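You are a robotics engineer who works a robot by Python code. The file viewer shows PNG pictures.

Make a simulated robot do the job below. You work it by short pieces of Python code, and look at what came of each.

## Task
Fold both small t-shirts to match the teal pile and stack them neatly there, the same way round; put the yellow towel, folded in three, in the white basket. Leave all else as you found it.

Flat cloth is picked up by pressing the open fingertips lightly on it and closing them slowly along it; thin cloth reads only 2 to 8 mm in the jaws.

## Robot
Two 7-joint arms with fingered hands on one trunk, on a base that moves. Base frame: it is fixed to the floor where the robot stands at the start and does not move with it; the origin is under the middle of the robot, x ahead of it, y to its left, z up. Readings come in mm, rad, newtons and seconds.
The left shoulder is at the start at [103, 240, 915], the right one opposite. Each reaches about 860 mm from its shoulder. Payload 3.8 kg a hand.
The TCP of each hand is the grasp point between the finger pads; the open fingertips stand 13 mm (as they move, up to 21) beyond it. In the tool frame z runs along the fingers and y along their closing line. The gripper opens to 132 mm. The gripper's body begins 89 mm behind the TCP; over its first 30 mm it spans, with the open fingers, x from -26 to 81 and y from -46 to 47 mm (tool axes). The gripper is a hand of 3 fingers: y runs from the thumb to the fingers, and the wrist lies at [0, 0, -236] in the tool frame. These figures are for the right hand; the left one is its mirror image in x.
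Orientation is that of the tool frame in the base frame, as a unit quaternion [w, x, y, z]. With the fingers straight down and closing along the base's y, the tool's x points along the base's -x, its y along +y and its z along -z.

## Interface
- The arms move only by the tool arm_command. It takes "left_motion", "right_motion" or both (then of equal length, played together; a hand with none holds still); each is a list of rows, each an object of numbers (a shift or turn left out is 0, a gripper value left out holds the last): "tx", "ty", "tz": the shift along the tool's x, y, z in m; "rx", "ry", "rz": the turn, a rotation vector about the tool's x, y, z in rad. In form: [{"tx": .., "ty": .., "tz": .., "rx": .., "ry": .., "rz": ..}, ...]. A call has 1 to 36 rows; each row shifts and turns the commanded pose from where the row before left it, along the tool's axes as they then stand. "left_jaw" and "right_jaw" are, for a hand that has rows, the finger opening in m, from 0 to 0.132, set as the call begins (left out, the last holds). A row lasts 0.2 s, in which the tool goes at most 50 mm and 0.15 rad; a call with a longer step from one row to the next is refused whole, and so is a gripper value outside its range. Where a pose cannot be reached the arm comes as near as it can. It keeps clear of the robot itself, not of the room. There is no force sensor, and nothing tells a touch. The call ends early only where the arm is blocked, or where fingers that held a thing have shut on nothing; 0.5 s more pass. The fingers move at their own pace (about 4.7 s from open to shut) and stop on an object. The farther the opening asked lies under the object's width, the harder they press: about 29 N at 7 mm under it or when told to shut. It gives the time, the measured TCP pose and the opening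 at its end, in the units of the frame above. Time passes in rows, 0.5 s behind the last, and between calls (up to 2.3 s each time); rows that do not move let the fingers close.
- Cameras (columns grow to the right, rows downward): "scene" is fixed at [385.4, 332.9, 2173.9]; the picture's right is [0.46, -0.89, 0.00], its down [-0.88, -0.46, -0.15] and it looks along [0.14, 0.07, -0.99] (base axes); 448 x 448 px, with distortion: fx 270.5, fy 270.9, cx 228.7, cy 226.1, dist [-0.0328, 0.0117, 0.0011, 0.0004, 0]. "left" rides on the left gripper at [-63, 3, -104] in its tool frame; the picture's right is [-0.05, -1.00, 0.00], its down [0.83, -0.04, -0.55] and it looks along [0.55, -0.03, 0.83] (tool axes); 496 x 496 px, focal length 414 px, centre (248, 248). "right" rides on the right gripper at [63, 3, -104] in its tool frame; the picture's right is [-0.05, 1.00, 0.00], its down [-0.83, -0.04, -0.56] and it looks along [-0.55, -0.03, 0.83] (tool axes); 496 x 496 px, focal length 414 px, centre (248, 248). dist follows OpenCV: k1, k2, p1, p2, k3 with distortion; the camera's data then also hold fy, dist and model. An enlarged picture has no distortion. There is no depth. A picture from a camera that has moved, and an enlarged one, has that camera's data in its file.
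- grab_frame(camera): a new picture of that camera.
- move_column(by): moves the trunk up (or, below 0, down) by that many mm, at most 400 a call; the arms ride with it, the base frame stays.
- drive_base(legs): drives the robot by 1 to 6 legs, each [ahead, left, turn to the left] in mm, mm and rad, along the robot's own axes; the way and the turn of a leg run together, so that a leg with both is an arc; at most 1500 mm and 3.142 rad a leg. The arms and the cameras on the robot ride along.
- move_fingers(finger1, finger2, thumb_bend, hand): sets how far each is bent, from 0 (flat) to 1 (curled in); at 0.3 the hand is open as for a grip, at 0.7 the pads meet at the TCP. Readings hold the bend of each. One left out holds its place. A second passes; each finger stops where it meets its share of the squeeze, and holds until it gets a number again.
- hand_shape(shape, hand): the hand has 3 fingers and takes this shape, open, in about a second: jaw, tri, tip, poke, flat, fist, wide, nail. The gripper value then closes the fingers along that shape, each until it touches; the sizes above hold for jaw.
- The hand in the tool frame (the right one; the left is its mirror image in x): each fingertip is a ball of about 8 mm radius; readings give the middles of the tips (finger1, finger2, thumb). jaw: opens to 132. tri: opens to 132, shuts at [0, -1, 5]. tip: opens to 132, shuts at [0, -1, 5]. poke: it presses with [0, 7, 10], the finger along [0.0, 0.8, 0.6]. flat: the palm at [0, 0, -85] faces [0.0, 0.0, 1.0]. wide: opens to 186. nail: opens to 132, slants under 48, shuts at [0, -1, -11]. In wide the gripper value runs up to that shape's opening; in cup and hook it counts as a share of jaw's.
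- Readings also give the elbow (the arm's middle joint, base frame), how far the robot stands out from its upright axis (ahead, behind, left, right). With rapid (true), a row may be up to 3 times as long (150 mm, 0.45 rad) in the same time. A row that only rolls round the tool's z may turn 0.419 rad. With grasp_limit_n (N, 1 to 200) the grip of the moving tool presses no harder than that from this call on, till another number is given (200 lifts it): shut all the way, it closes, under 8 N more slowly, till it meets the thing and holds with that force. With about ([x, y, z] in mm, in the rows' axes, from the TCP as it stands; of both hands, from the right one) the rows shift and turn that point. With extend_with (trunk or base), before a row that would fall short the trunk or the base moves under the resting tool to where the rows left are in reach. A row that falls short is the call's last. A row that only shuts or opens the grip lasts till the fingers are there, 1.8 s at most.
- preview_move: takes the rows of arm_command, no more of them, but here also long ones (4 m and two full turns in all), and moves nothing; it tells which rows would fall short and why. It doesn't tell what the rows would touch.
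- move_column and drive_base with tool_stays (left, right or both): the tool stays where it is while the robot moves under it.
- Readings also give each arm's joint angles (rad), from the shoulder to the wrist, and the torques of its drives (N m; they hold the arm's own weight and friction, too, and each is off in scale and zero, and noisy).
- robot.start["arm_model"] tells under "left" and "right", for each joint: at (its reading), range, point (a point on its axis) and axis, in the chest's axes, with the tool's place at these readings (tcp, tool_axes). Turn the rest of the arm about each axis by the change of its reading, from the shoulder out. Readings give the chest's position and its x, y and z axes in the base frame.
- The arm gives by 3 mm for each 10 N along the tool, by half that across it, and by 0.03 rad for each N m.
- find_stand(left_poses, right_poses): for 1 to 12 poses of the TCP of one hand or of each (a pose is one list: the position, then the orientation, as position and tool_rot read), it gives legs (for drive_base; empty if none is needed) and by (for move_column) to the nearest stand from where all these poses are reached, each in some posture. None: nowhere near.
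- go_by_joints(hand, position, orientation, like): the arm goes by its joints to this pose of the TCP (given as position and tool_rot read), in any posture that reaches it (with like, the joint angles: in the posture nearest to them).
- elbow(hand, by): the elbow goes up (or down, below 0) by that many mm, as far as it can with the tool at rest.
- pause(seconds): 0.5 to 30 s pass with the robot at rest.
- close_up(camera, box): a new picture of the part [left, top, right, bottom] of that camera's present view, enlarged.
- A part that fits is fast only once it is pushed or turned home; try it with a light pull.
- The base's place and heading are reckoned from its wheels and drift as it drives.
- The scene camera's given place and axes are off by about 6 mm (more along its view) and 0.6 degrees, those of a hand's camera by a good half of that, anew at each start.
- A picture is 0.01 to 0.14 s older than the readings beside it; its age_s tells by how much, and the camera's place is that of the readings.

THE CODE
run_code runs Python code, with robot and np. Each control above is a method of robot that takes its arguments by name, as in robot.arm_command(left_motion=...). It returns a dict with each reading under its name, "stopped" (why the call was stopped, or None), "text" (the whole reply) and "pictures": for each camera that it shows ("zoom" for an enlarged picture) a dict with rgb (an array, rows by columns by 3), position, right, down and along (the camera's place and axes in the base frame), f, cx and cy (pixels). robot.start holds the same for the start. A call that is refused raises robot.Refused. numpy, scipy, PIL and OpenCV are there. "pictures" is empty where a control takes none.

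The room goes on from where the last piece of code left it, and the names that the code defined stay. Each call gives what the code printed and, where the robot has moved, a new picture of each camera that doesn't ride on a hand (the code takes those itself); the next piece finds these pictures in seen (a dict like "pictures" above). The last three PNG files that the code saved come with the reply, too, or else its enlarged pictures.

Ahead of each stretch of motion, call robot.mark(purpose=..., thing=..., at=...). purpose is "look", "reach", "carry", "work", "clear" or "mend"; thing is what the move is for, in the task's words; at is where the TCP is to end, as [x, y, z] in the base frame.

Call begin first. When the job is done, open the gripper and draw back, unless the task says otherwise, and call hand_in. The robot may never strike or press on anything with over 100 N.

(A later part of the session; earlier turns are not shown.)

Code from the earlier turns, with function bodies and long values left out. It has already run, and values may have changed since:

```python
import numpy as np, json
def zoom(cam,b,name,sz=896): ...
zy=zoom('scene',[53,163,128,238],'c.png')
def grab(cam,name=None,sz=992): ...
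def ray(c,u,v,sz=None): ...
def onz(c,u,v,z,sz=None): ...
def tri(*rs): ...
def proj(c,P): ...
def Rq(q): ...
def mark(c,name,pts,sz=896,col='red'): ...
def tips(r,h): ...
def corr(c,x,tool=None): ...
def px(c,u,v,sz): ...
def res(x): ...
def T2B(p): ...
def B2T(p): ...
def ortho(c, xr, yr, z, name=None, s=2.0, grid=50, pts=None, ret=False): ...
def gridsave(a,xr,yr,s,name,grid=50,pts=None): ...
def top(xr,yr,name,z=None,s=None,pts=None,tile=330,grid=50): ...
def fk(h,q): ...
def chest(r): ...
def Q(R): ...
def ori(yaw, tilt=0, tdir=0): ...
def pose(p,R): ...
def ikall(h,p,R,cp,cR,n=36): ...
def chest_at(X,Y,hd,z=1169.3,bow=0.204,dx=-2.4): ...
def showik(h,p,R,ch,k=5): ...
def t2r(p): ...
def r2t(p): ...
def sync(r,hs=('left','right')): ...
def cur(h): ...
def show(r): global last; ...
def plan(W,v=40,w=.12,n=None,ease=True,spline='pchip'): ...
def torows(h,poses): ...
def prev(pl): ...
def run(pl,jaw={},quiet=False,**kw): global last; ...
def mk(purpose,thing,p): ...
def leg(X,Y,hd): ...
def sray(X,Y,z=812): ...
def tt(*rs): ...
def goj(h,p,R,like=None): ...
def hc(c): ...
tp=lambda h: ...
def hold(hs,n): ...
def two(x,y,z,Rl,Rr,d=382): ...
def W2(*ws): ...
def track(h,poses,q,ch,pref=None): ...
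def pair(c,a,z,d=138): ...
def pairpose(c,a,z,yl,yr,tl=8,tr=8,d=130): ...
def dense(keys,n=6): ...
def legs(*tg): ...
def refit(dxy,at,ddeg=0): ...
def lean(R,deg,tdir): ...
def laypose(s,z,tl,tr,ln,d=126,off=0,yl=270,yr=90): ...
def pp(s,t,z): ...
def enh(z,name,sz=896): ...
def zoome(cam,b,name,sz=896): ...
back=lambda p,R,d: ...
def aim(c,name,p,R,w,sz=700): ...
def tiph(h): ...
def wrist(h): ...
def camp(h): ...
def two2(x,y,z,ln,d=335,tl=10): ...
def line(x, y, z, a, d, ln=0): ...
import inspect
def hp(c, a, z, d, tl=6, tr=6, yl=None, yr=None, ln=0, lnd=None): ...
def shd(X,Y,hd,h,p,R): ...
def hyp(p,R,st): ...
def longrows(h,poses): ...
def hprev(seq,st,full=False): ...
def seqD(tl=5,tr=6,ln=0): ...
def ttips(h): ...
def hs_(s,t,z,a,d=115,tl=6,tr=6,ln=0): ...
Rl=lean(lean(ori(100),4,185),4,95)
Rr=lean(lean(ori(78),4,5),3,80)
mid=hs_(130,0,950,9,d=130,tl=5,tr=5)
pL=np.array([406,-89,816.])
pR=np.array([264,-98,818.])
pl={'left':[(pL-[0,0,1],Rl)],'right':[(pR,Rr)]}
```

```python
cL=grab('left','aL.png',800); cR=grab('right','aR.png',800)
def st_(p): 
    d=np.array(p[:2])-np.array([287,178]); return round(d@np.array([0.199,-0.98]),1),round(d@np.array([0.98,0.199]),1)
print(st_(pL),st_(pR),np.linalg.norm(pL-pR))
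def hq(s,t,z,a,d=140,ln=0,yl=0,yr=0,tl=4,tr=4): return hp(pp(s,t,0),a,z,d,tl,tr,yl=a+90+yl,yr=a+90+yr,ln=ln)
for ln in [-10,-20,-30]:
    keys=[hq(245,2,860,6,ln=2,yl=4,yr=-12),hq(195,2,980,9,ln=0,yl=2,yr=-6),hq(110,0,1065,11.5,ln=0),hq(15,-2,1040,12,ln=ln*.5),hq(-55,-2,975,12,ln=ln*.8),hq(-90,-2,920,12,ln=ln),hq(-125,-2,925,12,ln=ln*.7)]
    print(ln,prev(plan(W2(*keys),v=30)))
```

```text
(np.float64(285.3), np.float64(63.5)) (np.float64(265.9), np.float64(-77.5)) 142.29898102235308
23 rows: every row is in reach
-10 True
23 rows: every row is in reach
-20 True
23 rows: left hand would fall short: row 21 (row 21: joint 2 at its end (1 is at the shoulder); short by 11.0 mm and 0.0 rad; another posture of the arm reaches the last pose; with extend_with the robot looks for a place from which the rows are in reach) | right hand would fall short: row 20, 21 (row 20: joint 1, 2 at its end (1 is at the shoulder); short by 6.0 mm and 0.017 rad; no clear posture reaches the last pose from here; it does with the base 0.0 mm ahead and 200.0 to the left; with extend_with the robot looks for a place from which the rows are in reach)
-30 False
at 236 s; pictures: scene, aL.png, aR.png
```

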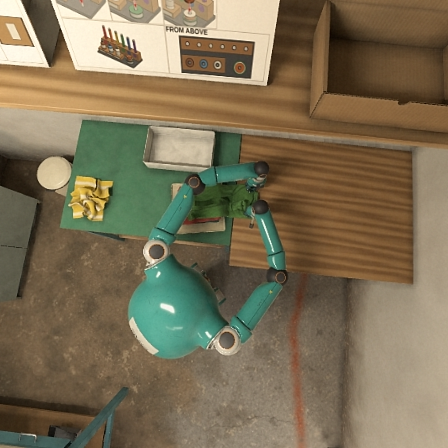

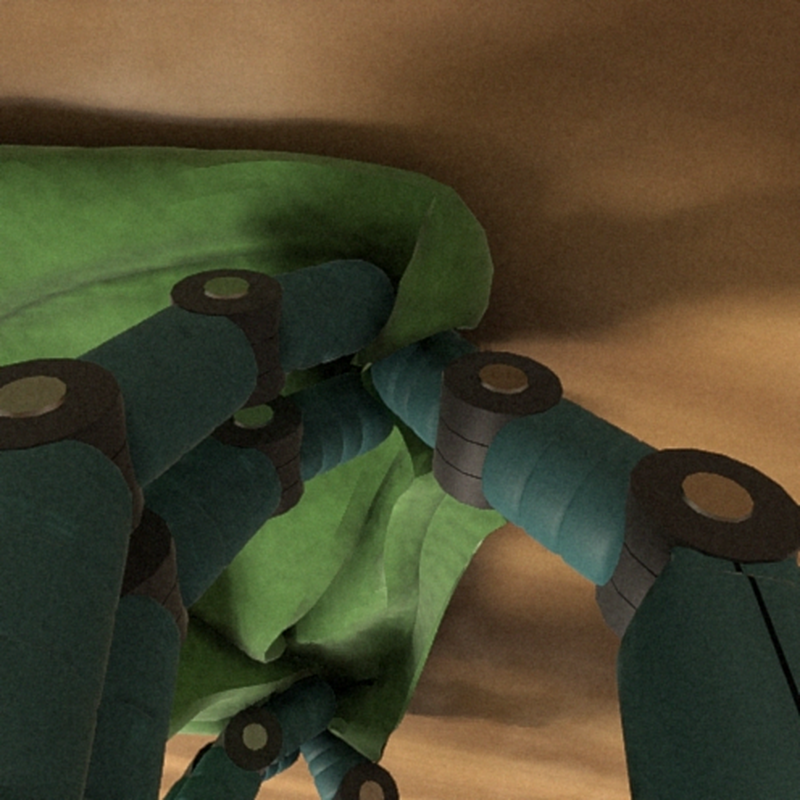

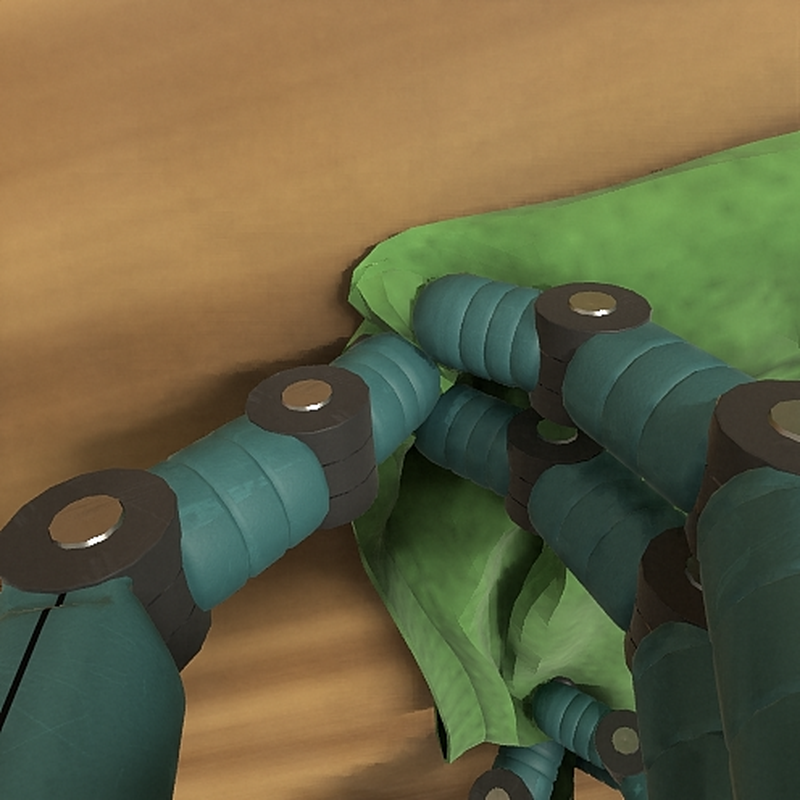

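```python
z1=zoome('left',[180,140,340,330],'zL.png'); z2=zoome('right',[190,150,340,320],'zR.png'); z3=zoome('left',[130,390,290,496],'zL2.png')
```

```text
at 236 s; pictures: zL.png, zR.png, zL2.png
```

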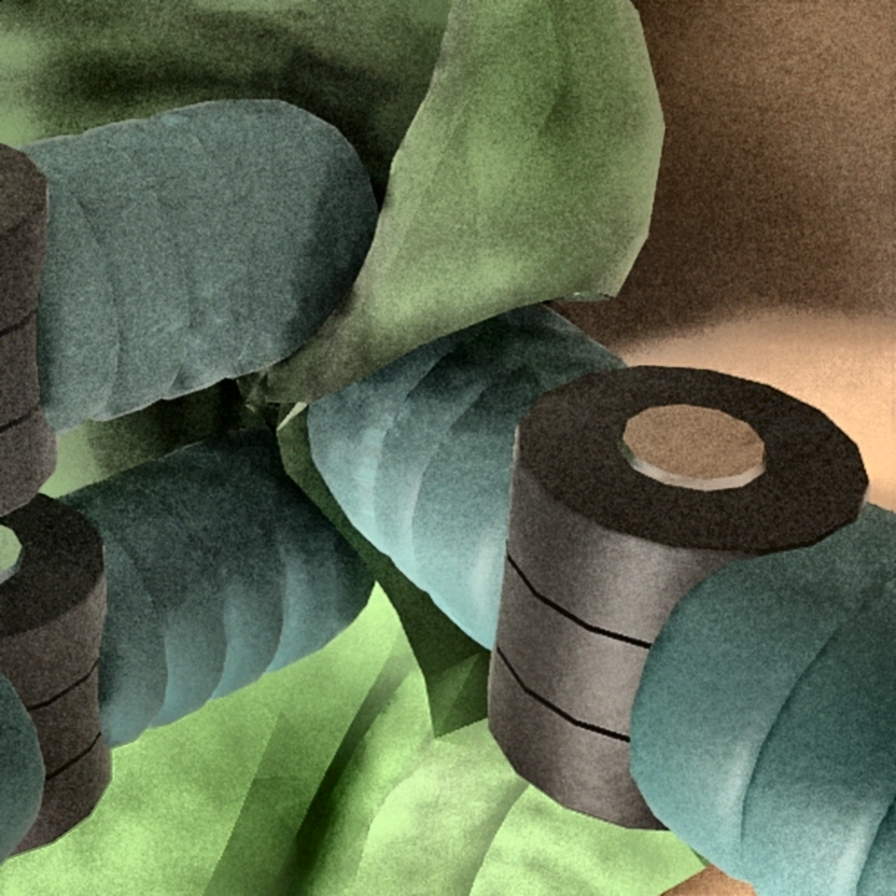

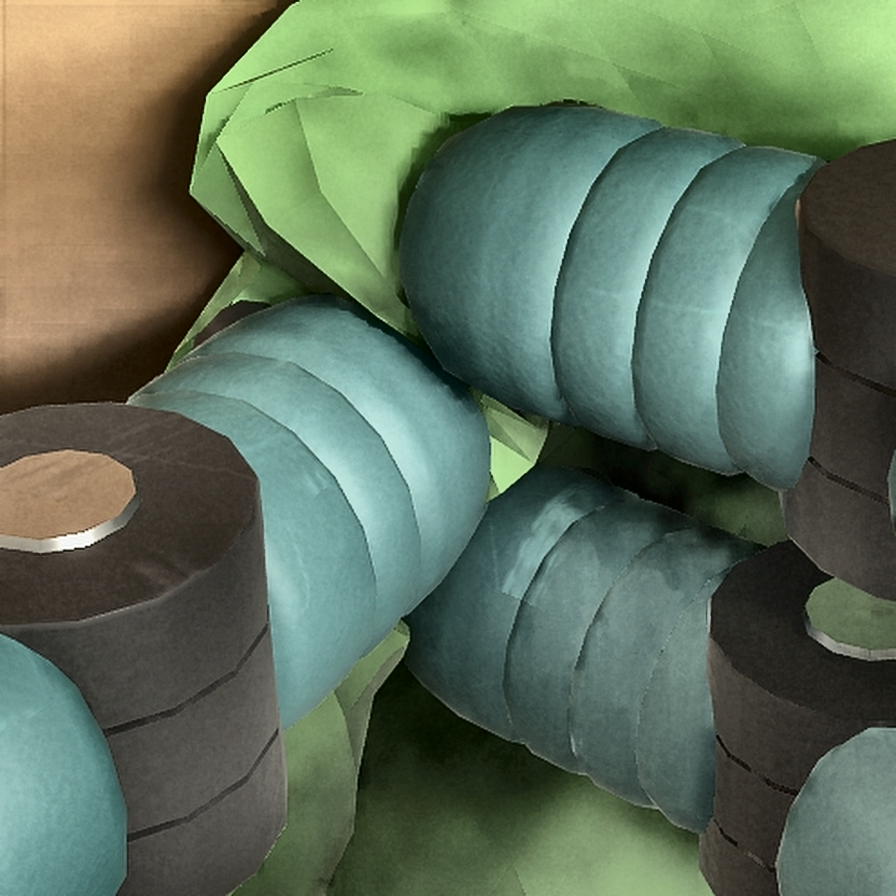

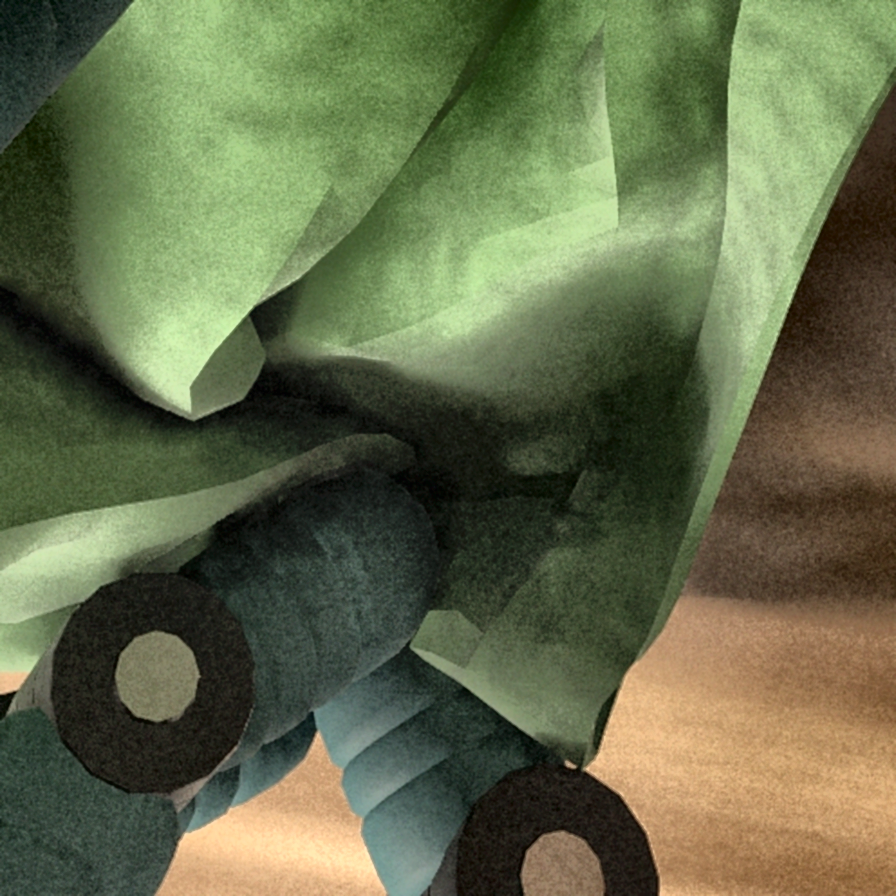

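```python
k1=hq(262,-7,866,4.5,d=141,ln=2,yl=5,yr=-14)
print(k1[0][0],k1[1][0])
pl=plan(W2(k1),v=14)
if prev(pl):
    mk('work','green t-shirt: fold the collar half onto the pile',hq(-90,-2,920,12)[0][0])
    r=run(pl)
    cL=grab('left','aL.png',800); cR=grab('right','aR.png',800)
    im=top((180,500),(-200,120),'t1.png',z=850,grid=25)
```

```text
[402.65759791 -74.6044819  866.        ] [262.09225386 -85.6672144  866.        ]
6 rows: every row is in reach
t 238.1 stopped None
left [402.4 -73.9 866.3] err [-0.2  0.7  0.3] y [-0.17  0.99  0.04] z [-0.07  0.03 -1.  ] open 0.0 elb [ 331.  203. 1085.]
    q [2.047, 1.005, -1.34, 1.124, -1.391, 1.662, -0.035] tau [16.66, 2.73, 7.48, -1.08, 0.02, 0.01, -0.07] tips [[-12.7, 7.6, 4.5], [12.2, 5.9, 5.9], [-0.4, -5.3, 3.8]]
right [261.9 -85.4 865.5] err [-0.2  0.3 -0.5] y [0.17 0.98 0.05] z [ 0.06  0.04 -1.  ] open 0.0 elb [ -31. -197. 1052.]
    q [2.101, 0.318, -1.112, 1.11, 1.487, -1.67, -0.948] tau [17.36, 5.13, 6.06, 1.56, 0.04, 0.15, 0.05] tips [[11.2, 10.5, 3.0], [-12.4, 8.0, 6.1], [0.6, -1.8, 2.9]]
base [-209.  210.] -45.0 chest z 1040.6
at 238 s; pictures: scene, aL.png, aR.png, t1.png
```

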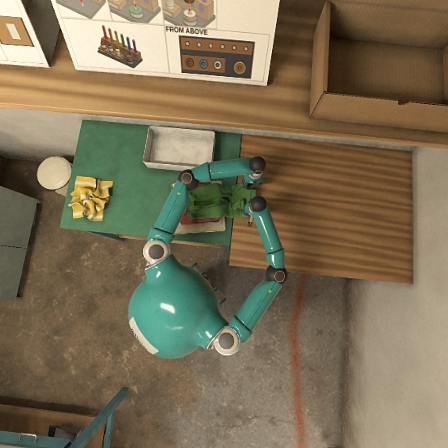

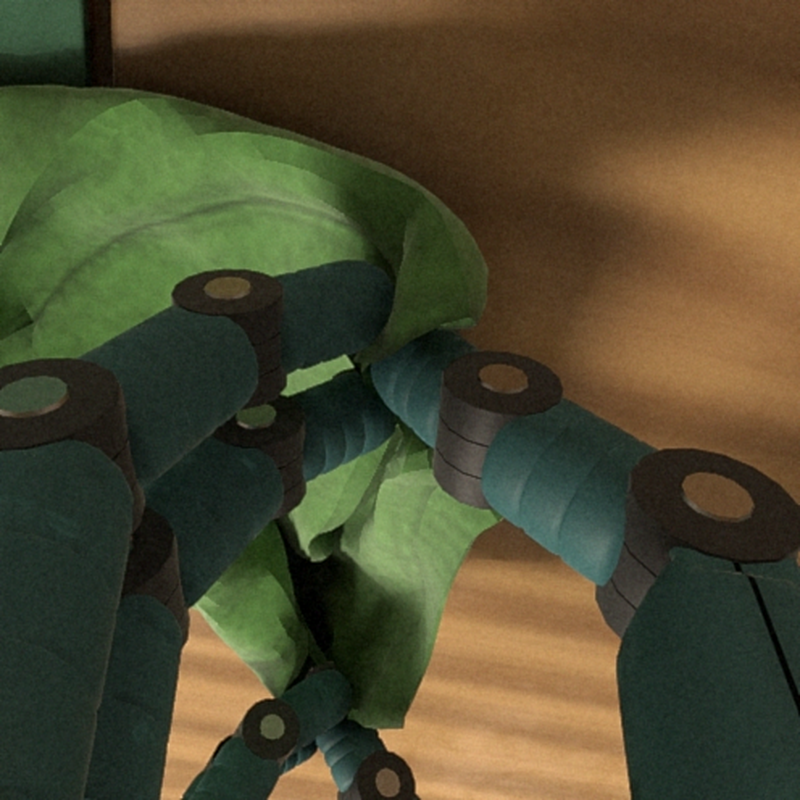

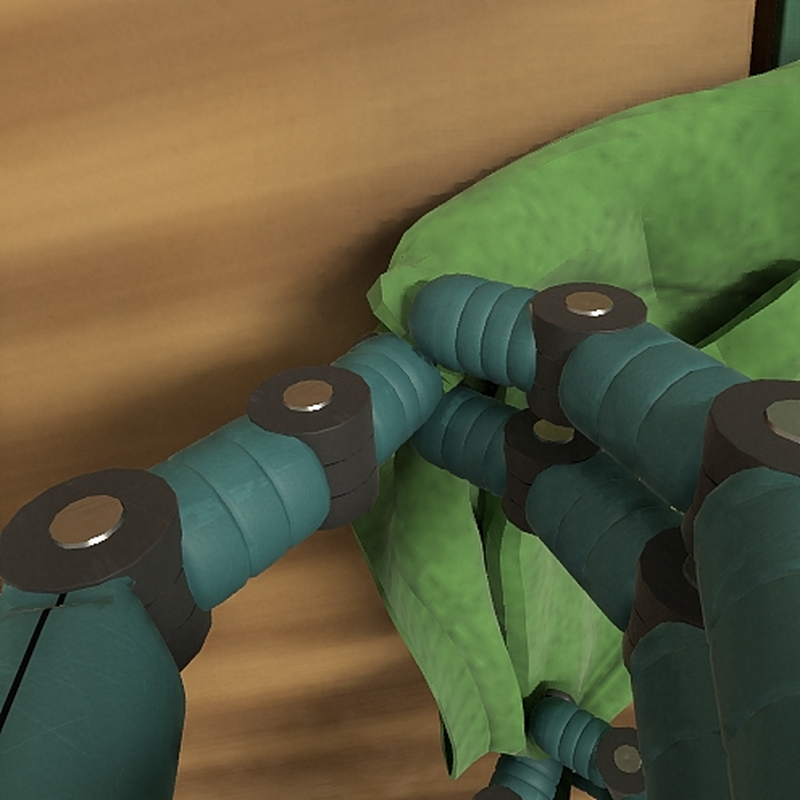

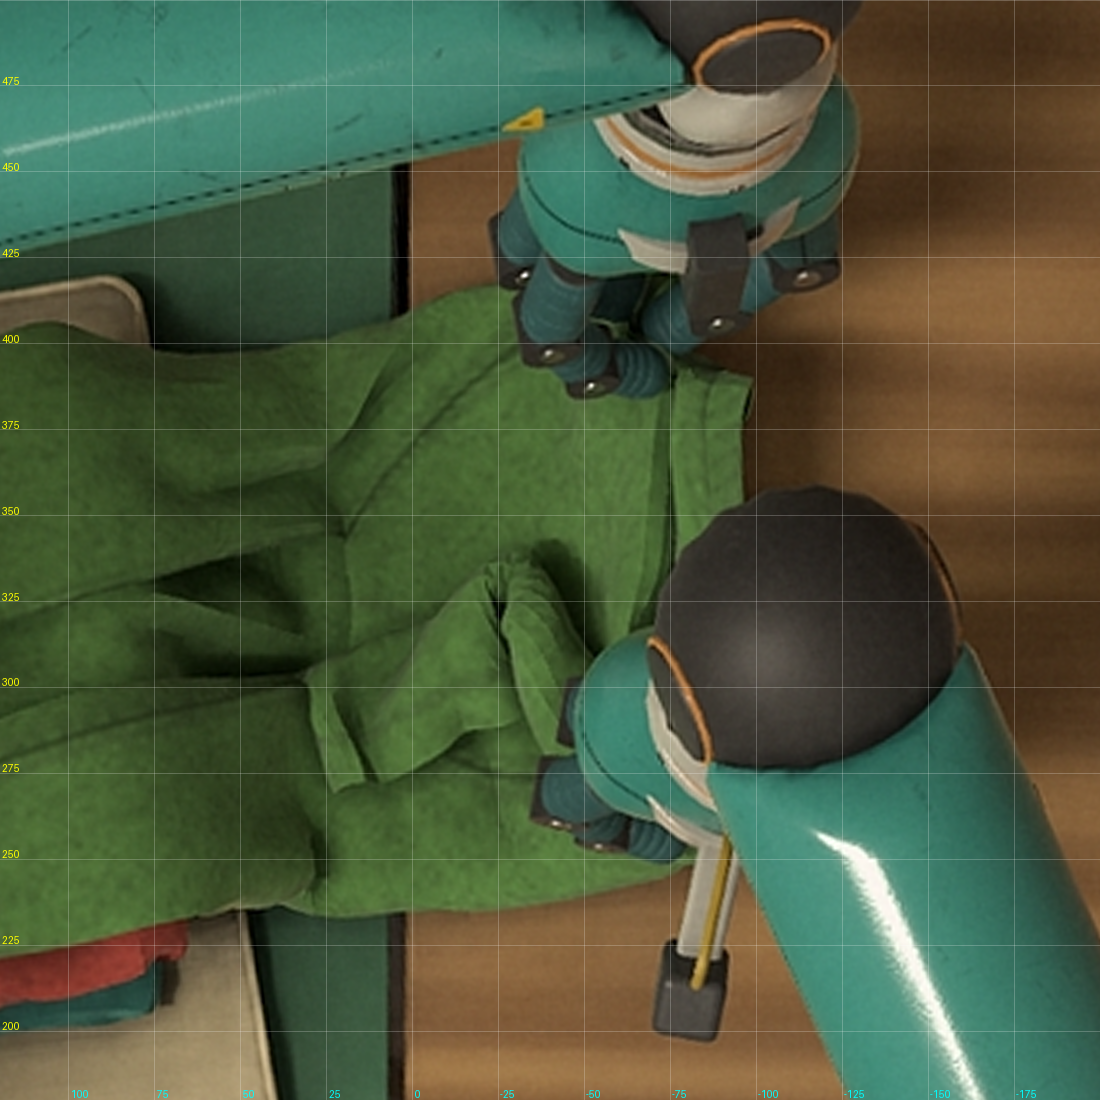

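```python
z2=zoome('right',[190,150,340,320],'zR.png'); z3=zoome('left',[130,370,290,496],'zL2.png')
```

```text
at 238 s; pictures: zR.png, zL2.png
```

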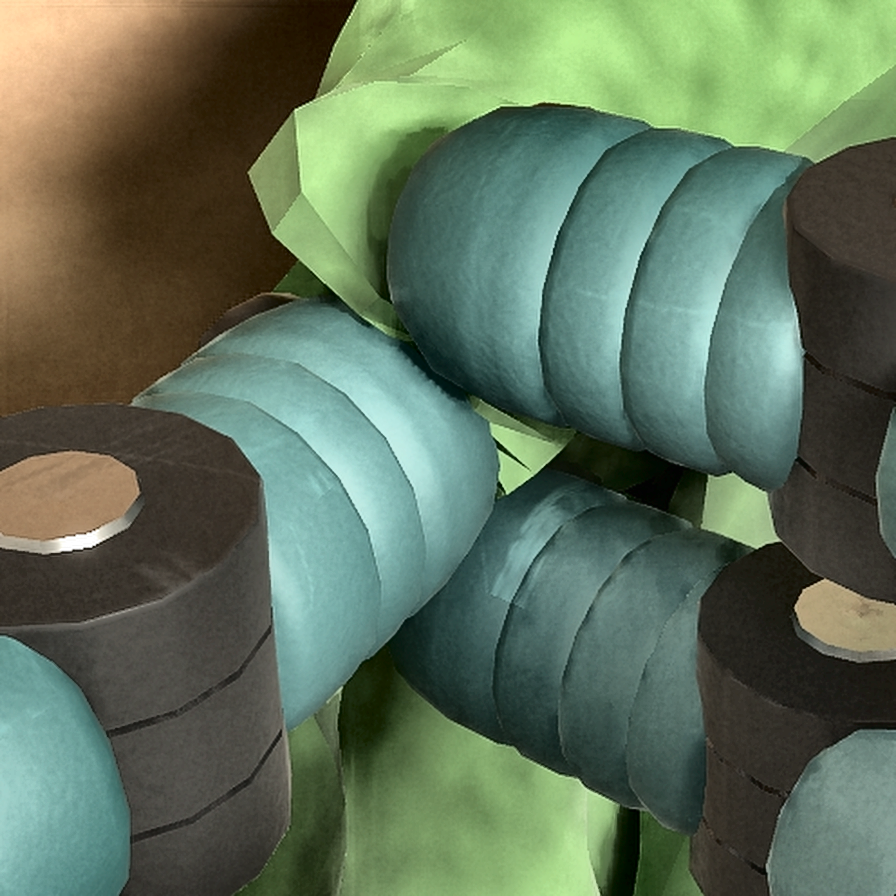

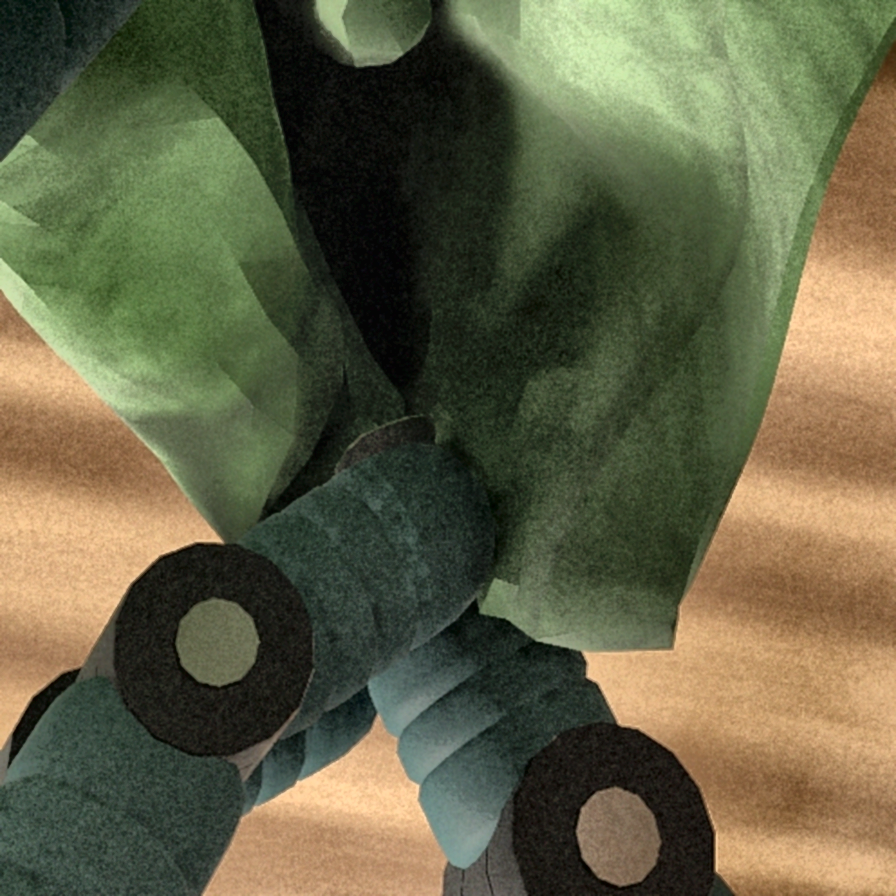

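```python
ln=-20
keys=[hq(232,-6,930,6,d=140,ln=1,yl=3,yr=-10),hq(178,-5,1010,9,d=139,ln=0,yl=2,yr=-5),hq(105,-5,1058,11.5,d=139,ln=-3),hq(20,-5,1040,13,d=139,ln=ln*.5),hq(-50,-5,982,13.5,d=139,ln=ln*.8),hq(-88,-5,930,13.5,d=139,ln=ln)]
pl=plan(W2(*keys),v=24)
if prev(pl):
    r=run(pl)
    cL=grab('left','aL.png',800); cR=grab('right','aR.png',800)
    im=top((130,450),(0,360),'t2.png',z=905,grid=25)
```

```text
24 rows: every row is in reach
t 243.4 stopped None
left [332.6 279.9 929.2] err [ 0.5  0.5 -0.8] y [-0.22  0.92 -0.34] z [ 0.01 -0.35 -0.94] open 0.0 elb [ 150.  598. 1114.]
    q [2.161, 2.482, -1.492, 2.231, -1.08, 1.358, -0.347] tau [-0.41, -0.69, 7.46, -1.82, 0.08, -0.17, -0.02] tips [[-12.7, 7.6, 4.5], [12.2, 5.9, 5.9], [-0.4, -5.3, 3.8]]
right [196.9 247.1 928.9] err [-0.1  0.1 -1.1] y [-0.22  0.91 -0.34] z [ 0.14 -0.32 -0.94] open 0.0 elb [  -6.   75. 1136.]
    q [2.71, -0.386, -1.175, 0.869, 1.613, -1.796, -0.794] tau [8.51, 11.21, 4.99, -1.1, -0.26, -0.05, 0.08] tips [[11.2, 10.5, 3.0], [-12.4, 8.0, 6.1], [-0.6, -0.7, 2.8]]
base [-209.  210.] -45.0 chest z 1039.6
at 244 s; pictures: scene, aL.png, aR.png, t2.png
```

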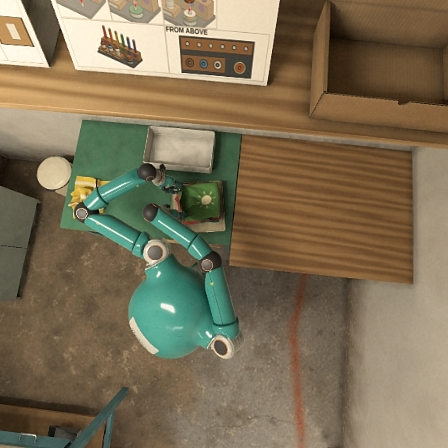

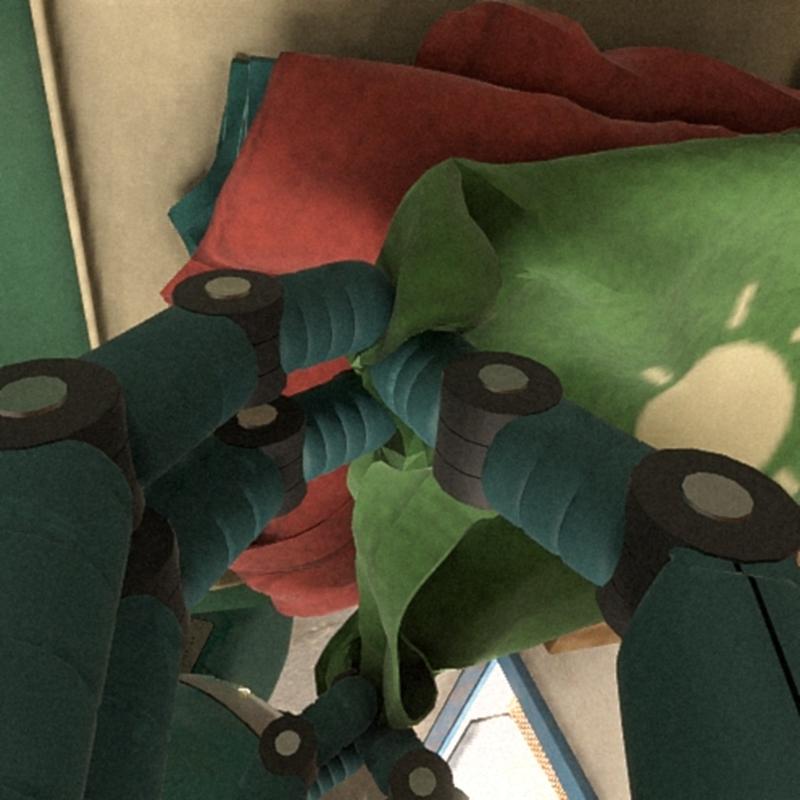

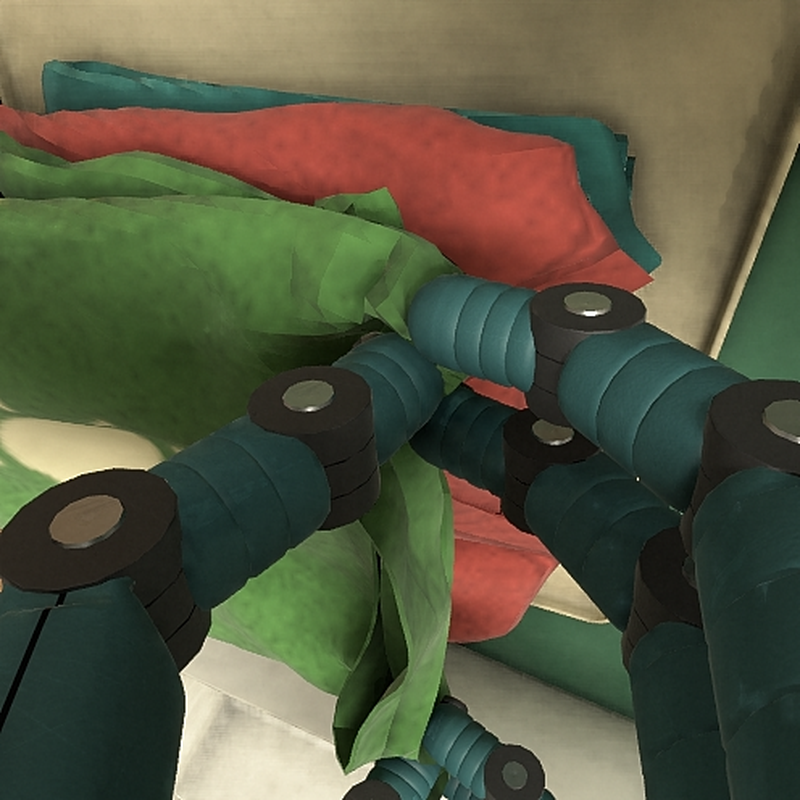

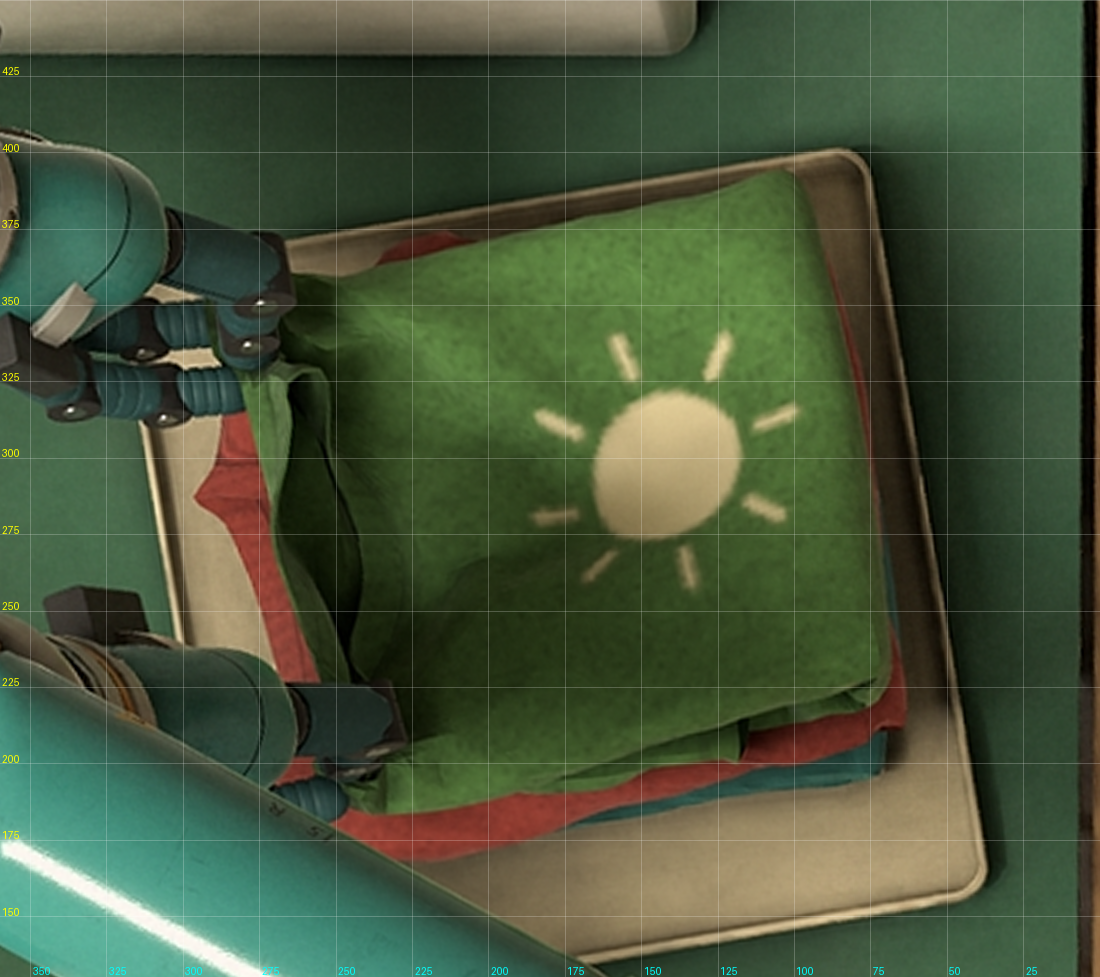

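```python
k0=[hq(-90,-5,919,13,d=140,ln=-18),hq(-91,-5,909,12.5,d=140,ln=-16)]
K=[(-92,907,-15),(-93,906,-13),(-95,905,-11),(-99,905,-9),(-106,905,-7),(-114,906,-5),(-122,909,-3),(-129,917,-1),(-133,934,0),(-134,958,0),(-132,980,0)]
ks=[hq(s,-5,z,12.5,d=141,ln=l) for s,z,l in K]
pa={'left':[k[0] for k in k0],'right':[k[1] for k in k0]}
pb={'left':[k[0] for k in ks],'right':[k[1] for k in ks]}
if prev({h:pa[h]+pb[h] for h in pa}):
    r=run(pa,quiet=True)
    mk('clear','green t-shirt',ks[-1][0][0])
    r=run(pb,jaw={'left':40,'right':40})
    cL=grab('left','aL.png',800); cR=grab('right','aR.png',800)
    im=top((130,450),(0,360),'t2.png',z=900,grid=25)
```

```text
13 rows: every row is in reach
t 247.7 stopped None
left [324.5 322.2 979.5] err [-0.1  0.6 -0.5] y [-0.22  0.98 -0.  ] z [-0.07 -0.02 -1.  ] open 40.7 elb [ 188.  571. 1137.]
    q [2.066, 2.328, -1.218, 2.107, -1.052, 1.806, -0.229] tau [1.21, 0.04, 6.77, -2.72, 0.01, -0.04, -0.06] tips [[-12.4, 27.8, 4.9], [12.6, 28.2, 5.1], [-0.6, -28.7, 3.9]]
right [186.5 291.  978.6] err [-0.4 -0.1 -1.4] y [-0.22  0.98 -0.  ] z [ 0.06  0.01 -1.  ] open 40.5 elb [  -4.   55. 1147.]
    q [2.686, -0.321, -0.972, 0.852, 1.716, -1.735, -0.775] tau [9.24, 10.76, 4.61, -0.63, -0.13, 0.13, 0.11] tips [[12.2, 27.7, 6.1], [-12.5, 28.1, 5.1], [0.2, -28.4, 4.4]]
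base [-209.  210.] -45.0 chest z 1039.2
at 248 s; pictures: scene, aL.png, aR.png, t2.png
```

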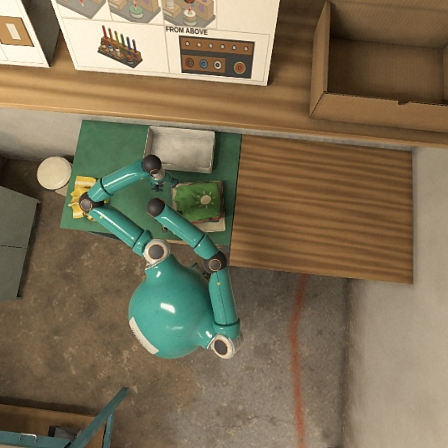

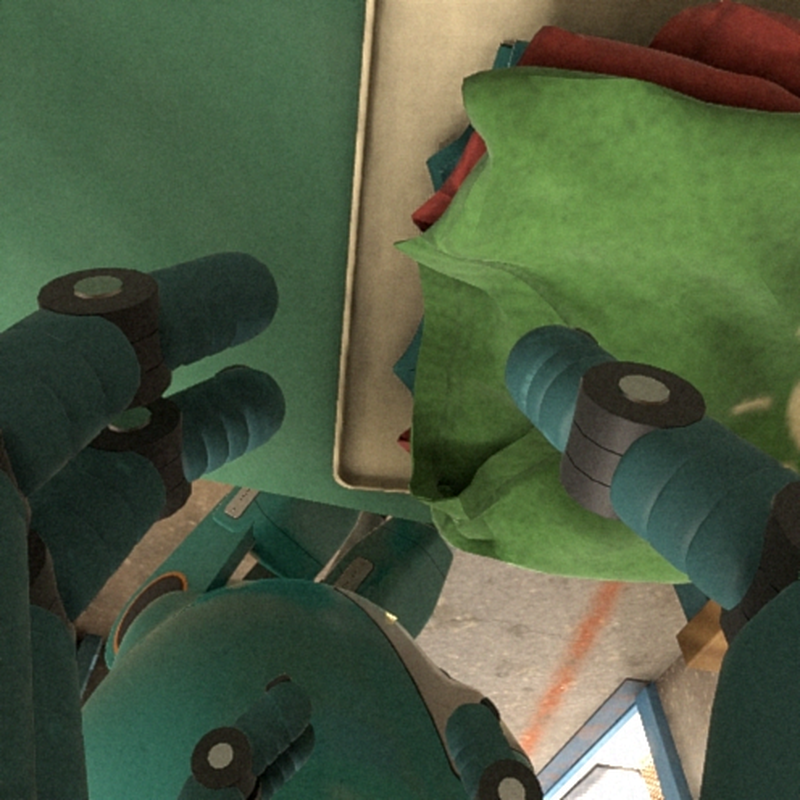

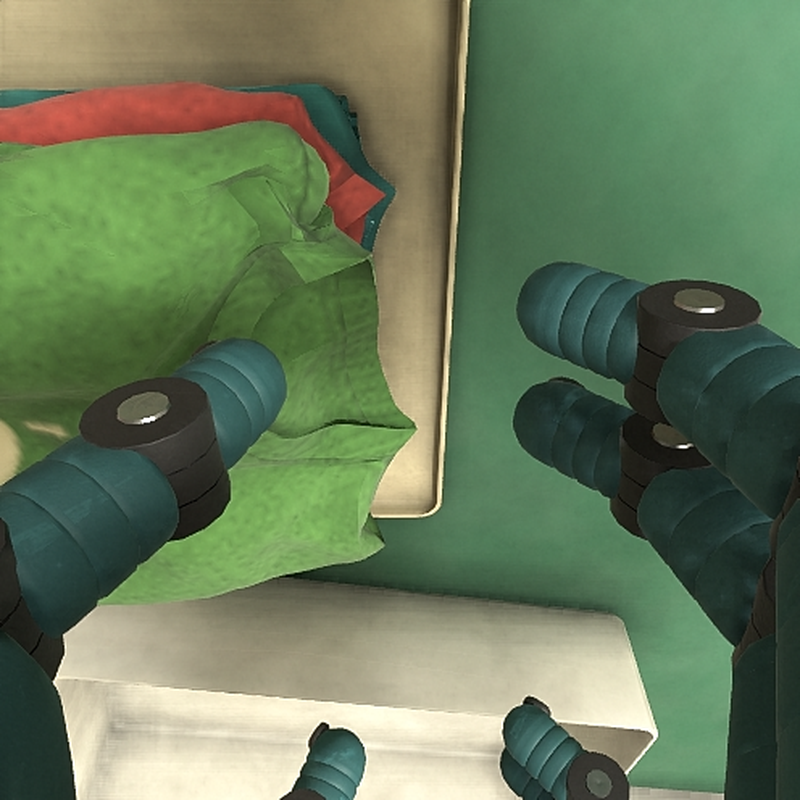

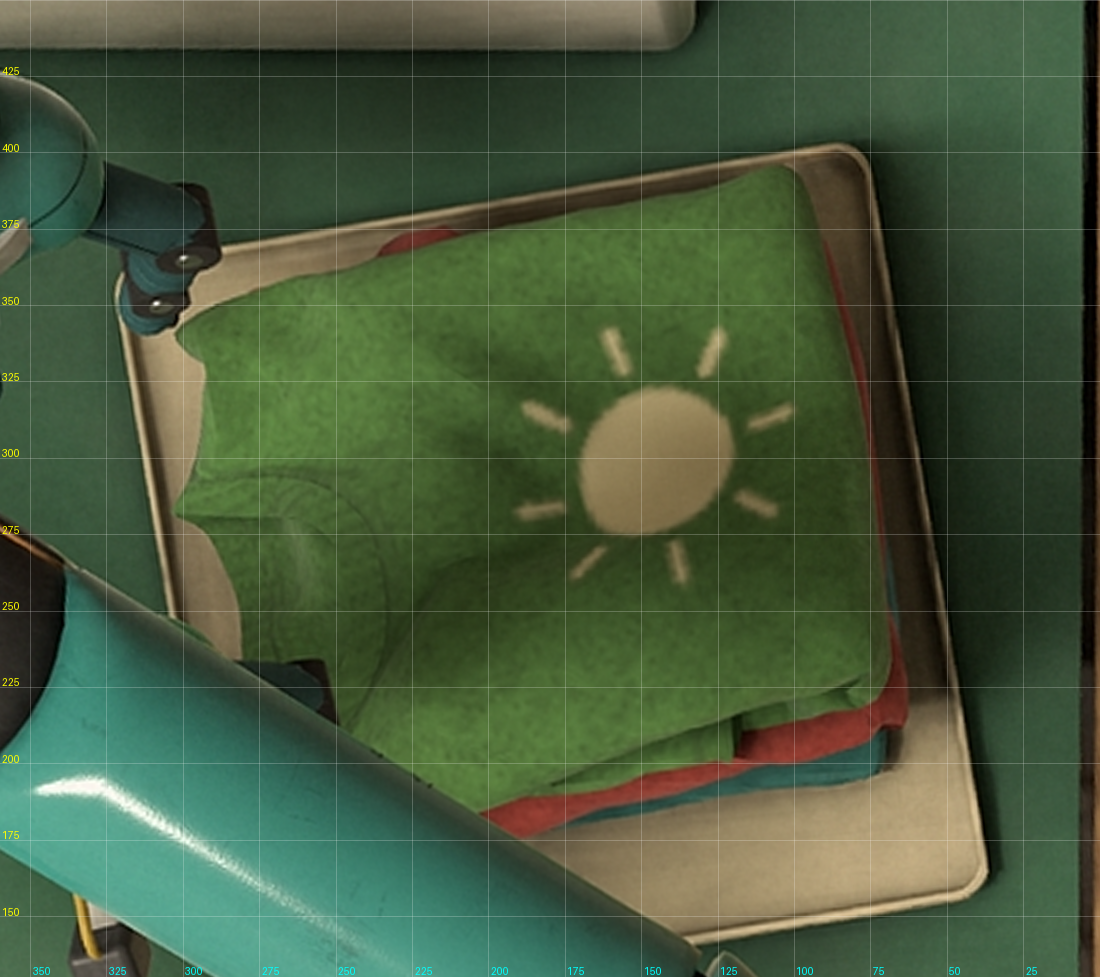

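```python
import os,glob,time
for f in sorted(glob.glob('*.png'),key=os.path.getmtime): print(f,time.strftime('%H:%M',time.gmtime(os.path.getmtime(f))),end='; ')
print(os.getcwd())
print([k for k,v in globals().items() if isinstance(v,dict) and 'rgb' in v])
```

```text
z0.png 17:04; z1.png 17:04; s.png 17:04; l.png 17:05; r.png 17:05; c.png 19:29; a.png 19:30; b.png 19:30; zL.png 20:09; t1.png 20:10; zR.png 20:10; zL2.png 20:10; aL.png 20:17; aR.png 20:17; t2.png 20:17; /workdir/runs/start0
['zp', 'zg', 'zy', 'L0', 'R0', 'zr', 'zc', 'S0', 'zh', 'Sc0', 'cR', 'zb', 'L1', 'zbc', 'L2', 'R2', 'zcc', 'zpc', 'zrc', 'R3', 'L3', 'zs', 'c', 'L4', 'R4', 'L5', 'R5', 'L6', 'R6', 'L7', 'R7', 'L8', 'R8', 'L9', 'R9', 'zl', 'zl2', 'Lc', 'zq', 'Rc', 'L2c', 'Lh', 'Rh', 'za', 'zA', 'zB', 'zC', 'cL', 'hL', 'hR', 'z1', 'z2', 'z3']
at 248 s; pictures: none, as the robot has not moved
```

```python
from PIL import Image
Image.fromarray(zy['rgb']).resize((1000,int(1000*zy['rgb'].shape[0]/zy['rgb'].shape[1])),Image.LANCZOS).save('y0.png')
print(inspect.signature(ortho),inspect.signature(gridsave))
im=top((80,720),(330,920),'t1.png',z=805)
```

```text
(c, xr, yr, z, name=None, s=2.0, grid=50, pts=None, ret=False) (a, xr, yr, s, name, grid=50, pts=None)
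at 248 s; pictures: y0.png, t1.png
```

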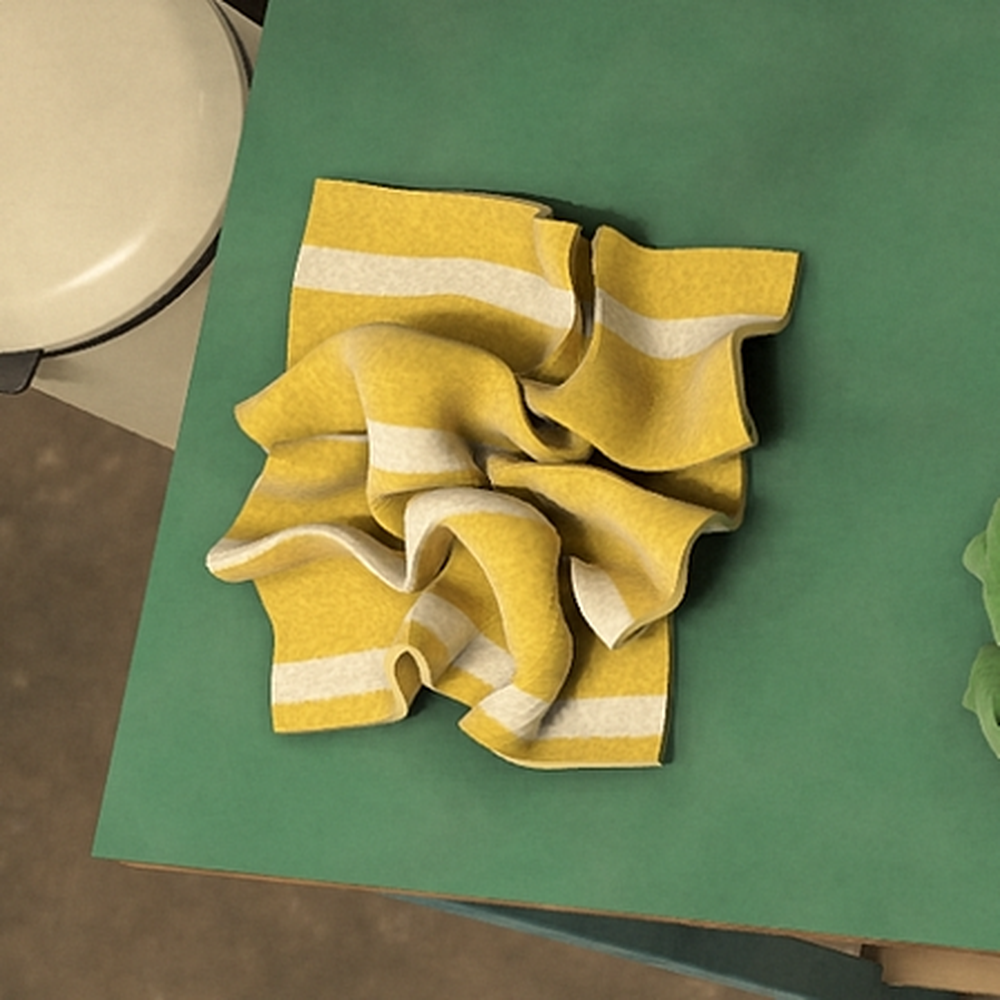

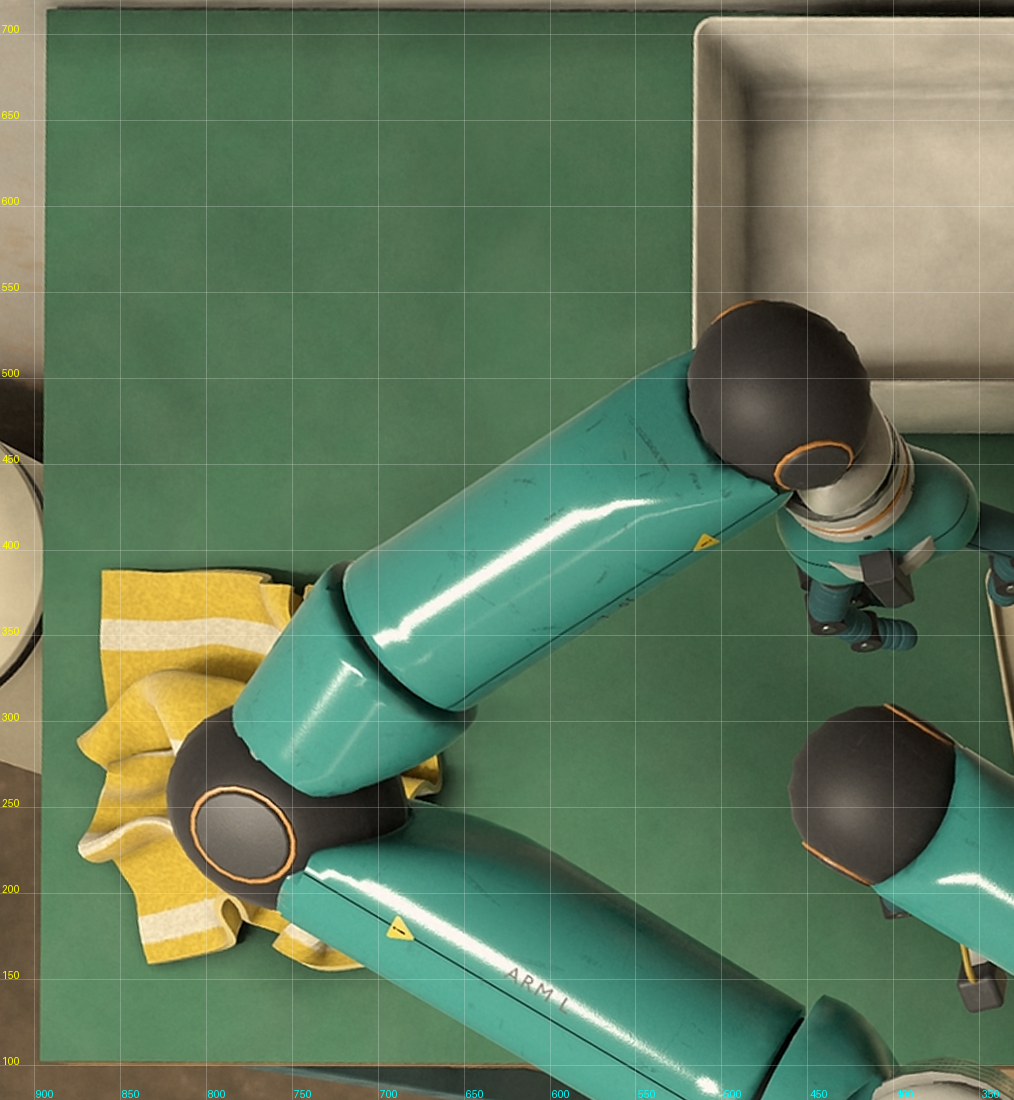

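```python
mk('reach','yellow towel',np.array([361,838,815.]))
r=robot.drive_base(legs=legs((-203,630,-45)));sync(r);show(r)
r=robot.drive_base(legs=legs((-195,710,0)),tool_stays='both');sync(r);show(r)
im=top((130,450),(0,360),'t2.png',z=900,grid=25)
```

```text
t 250.8 stopped None
left [330.7 750.  979.6] err [0. 0. 0.] y [-0.22  0.98 -0.  ] z [-0.07 -0.02 -1.  ] open 40.7 elb [ 194.  998. 1137.]
    q [2.066, 2.328, -1.218, 2.108, -1.052, 1.806, -0.23] tau [1.44, 0.16, 6.89, -2.69, 0.04, -0.05, -0.02] tips [[-12.4, 27.8, 4.9], [12.6, 28.2, 5.1], [-0.6, -28.7, 3.9]]
right [192.6 718.5 979.1] err [0. 0. 0.] y [-0.22  0.98 -0.  ] z [ 0.06  0.01 -1.  ] open 40.5 elb [   3.  481. 1147.]
    q [2.686, -0.321, -0.972, 0.852, 1.716, -1.737, -0.775] tau [9.05, 11.1, 4.68, -0.36, -0.04, 0.12, 0.11] tips [[12.2, 27.7, 6.1], [-12.5, 28.1, 5.1], [0.2, -28.4, 4.4]]
base [-201.  635.] -44.8 chest z 1039.3
t 257.6 stopped None
left [330.6 753.7 979.5] err [0. 0. 0.] y [-0.23  0.97  0.  ] z [-0.07 -0.02 -1.  ] open 40.7 elb [ 204. 1008. 1137.]
    q [2.272, 0.787, -1.203, 1.395, -1.272, 1.829, -0.169] tau [15.69, 2.12, 7.73, -1.28, 0.03, -0.03, -0.05] tips [[-12.4, 27.8, 4.9], [12.6, 28.2, 5.1], [-0.6, -28.7, 3.9]]
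right [193.1 720.9 978.4] err [0. 0. 0.] y [-0.23  0.97  0.  ] z [ 0.06  0.02 -1.  ] open 40.5 elb [ 215.  438. 1116.]
    q [2.197, 0.705, -0.955, 1.936, 1.824, -1.876, -0.017] tau [13.42, 4.41, 6.5, -0.53, 0.0, 0.08, 0.0] tips [[12.2, 27.7, 6.1], [-12.5, 28.1, 5.1], [0.2, -28.4, 4.4]]
base [-194.  715.] 0.5 chest z 1039.0
at 258 s; pictures: scene, t2.png
```

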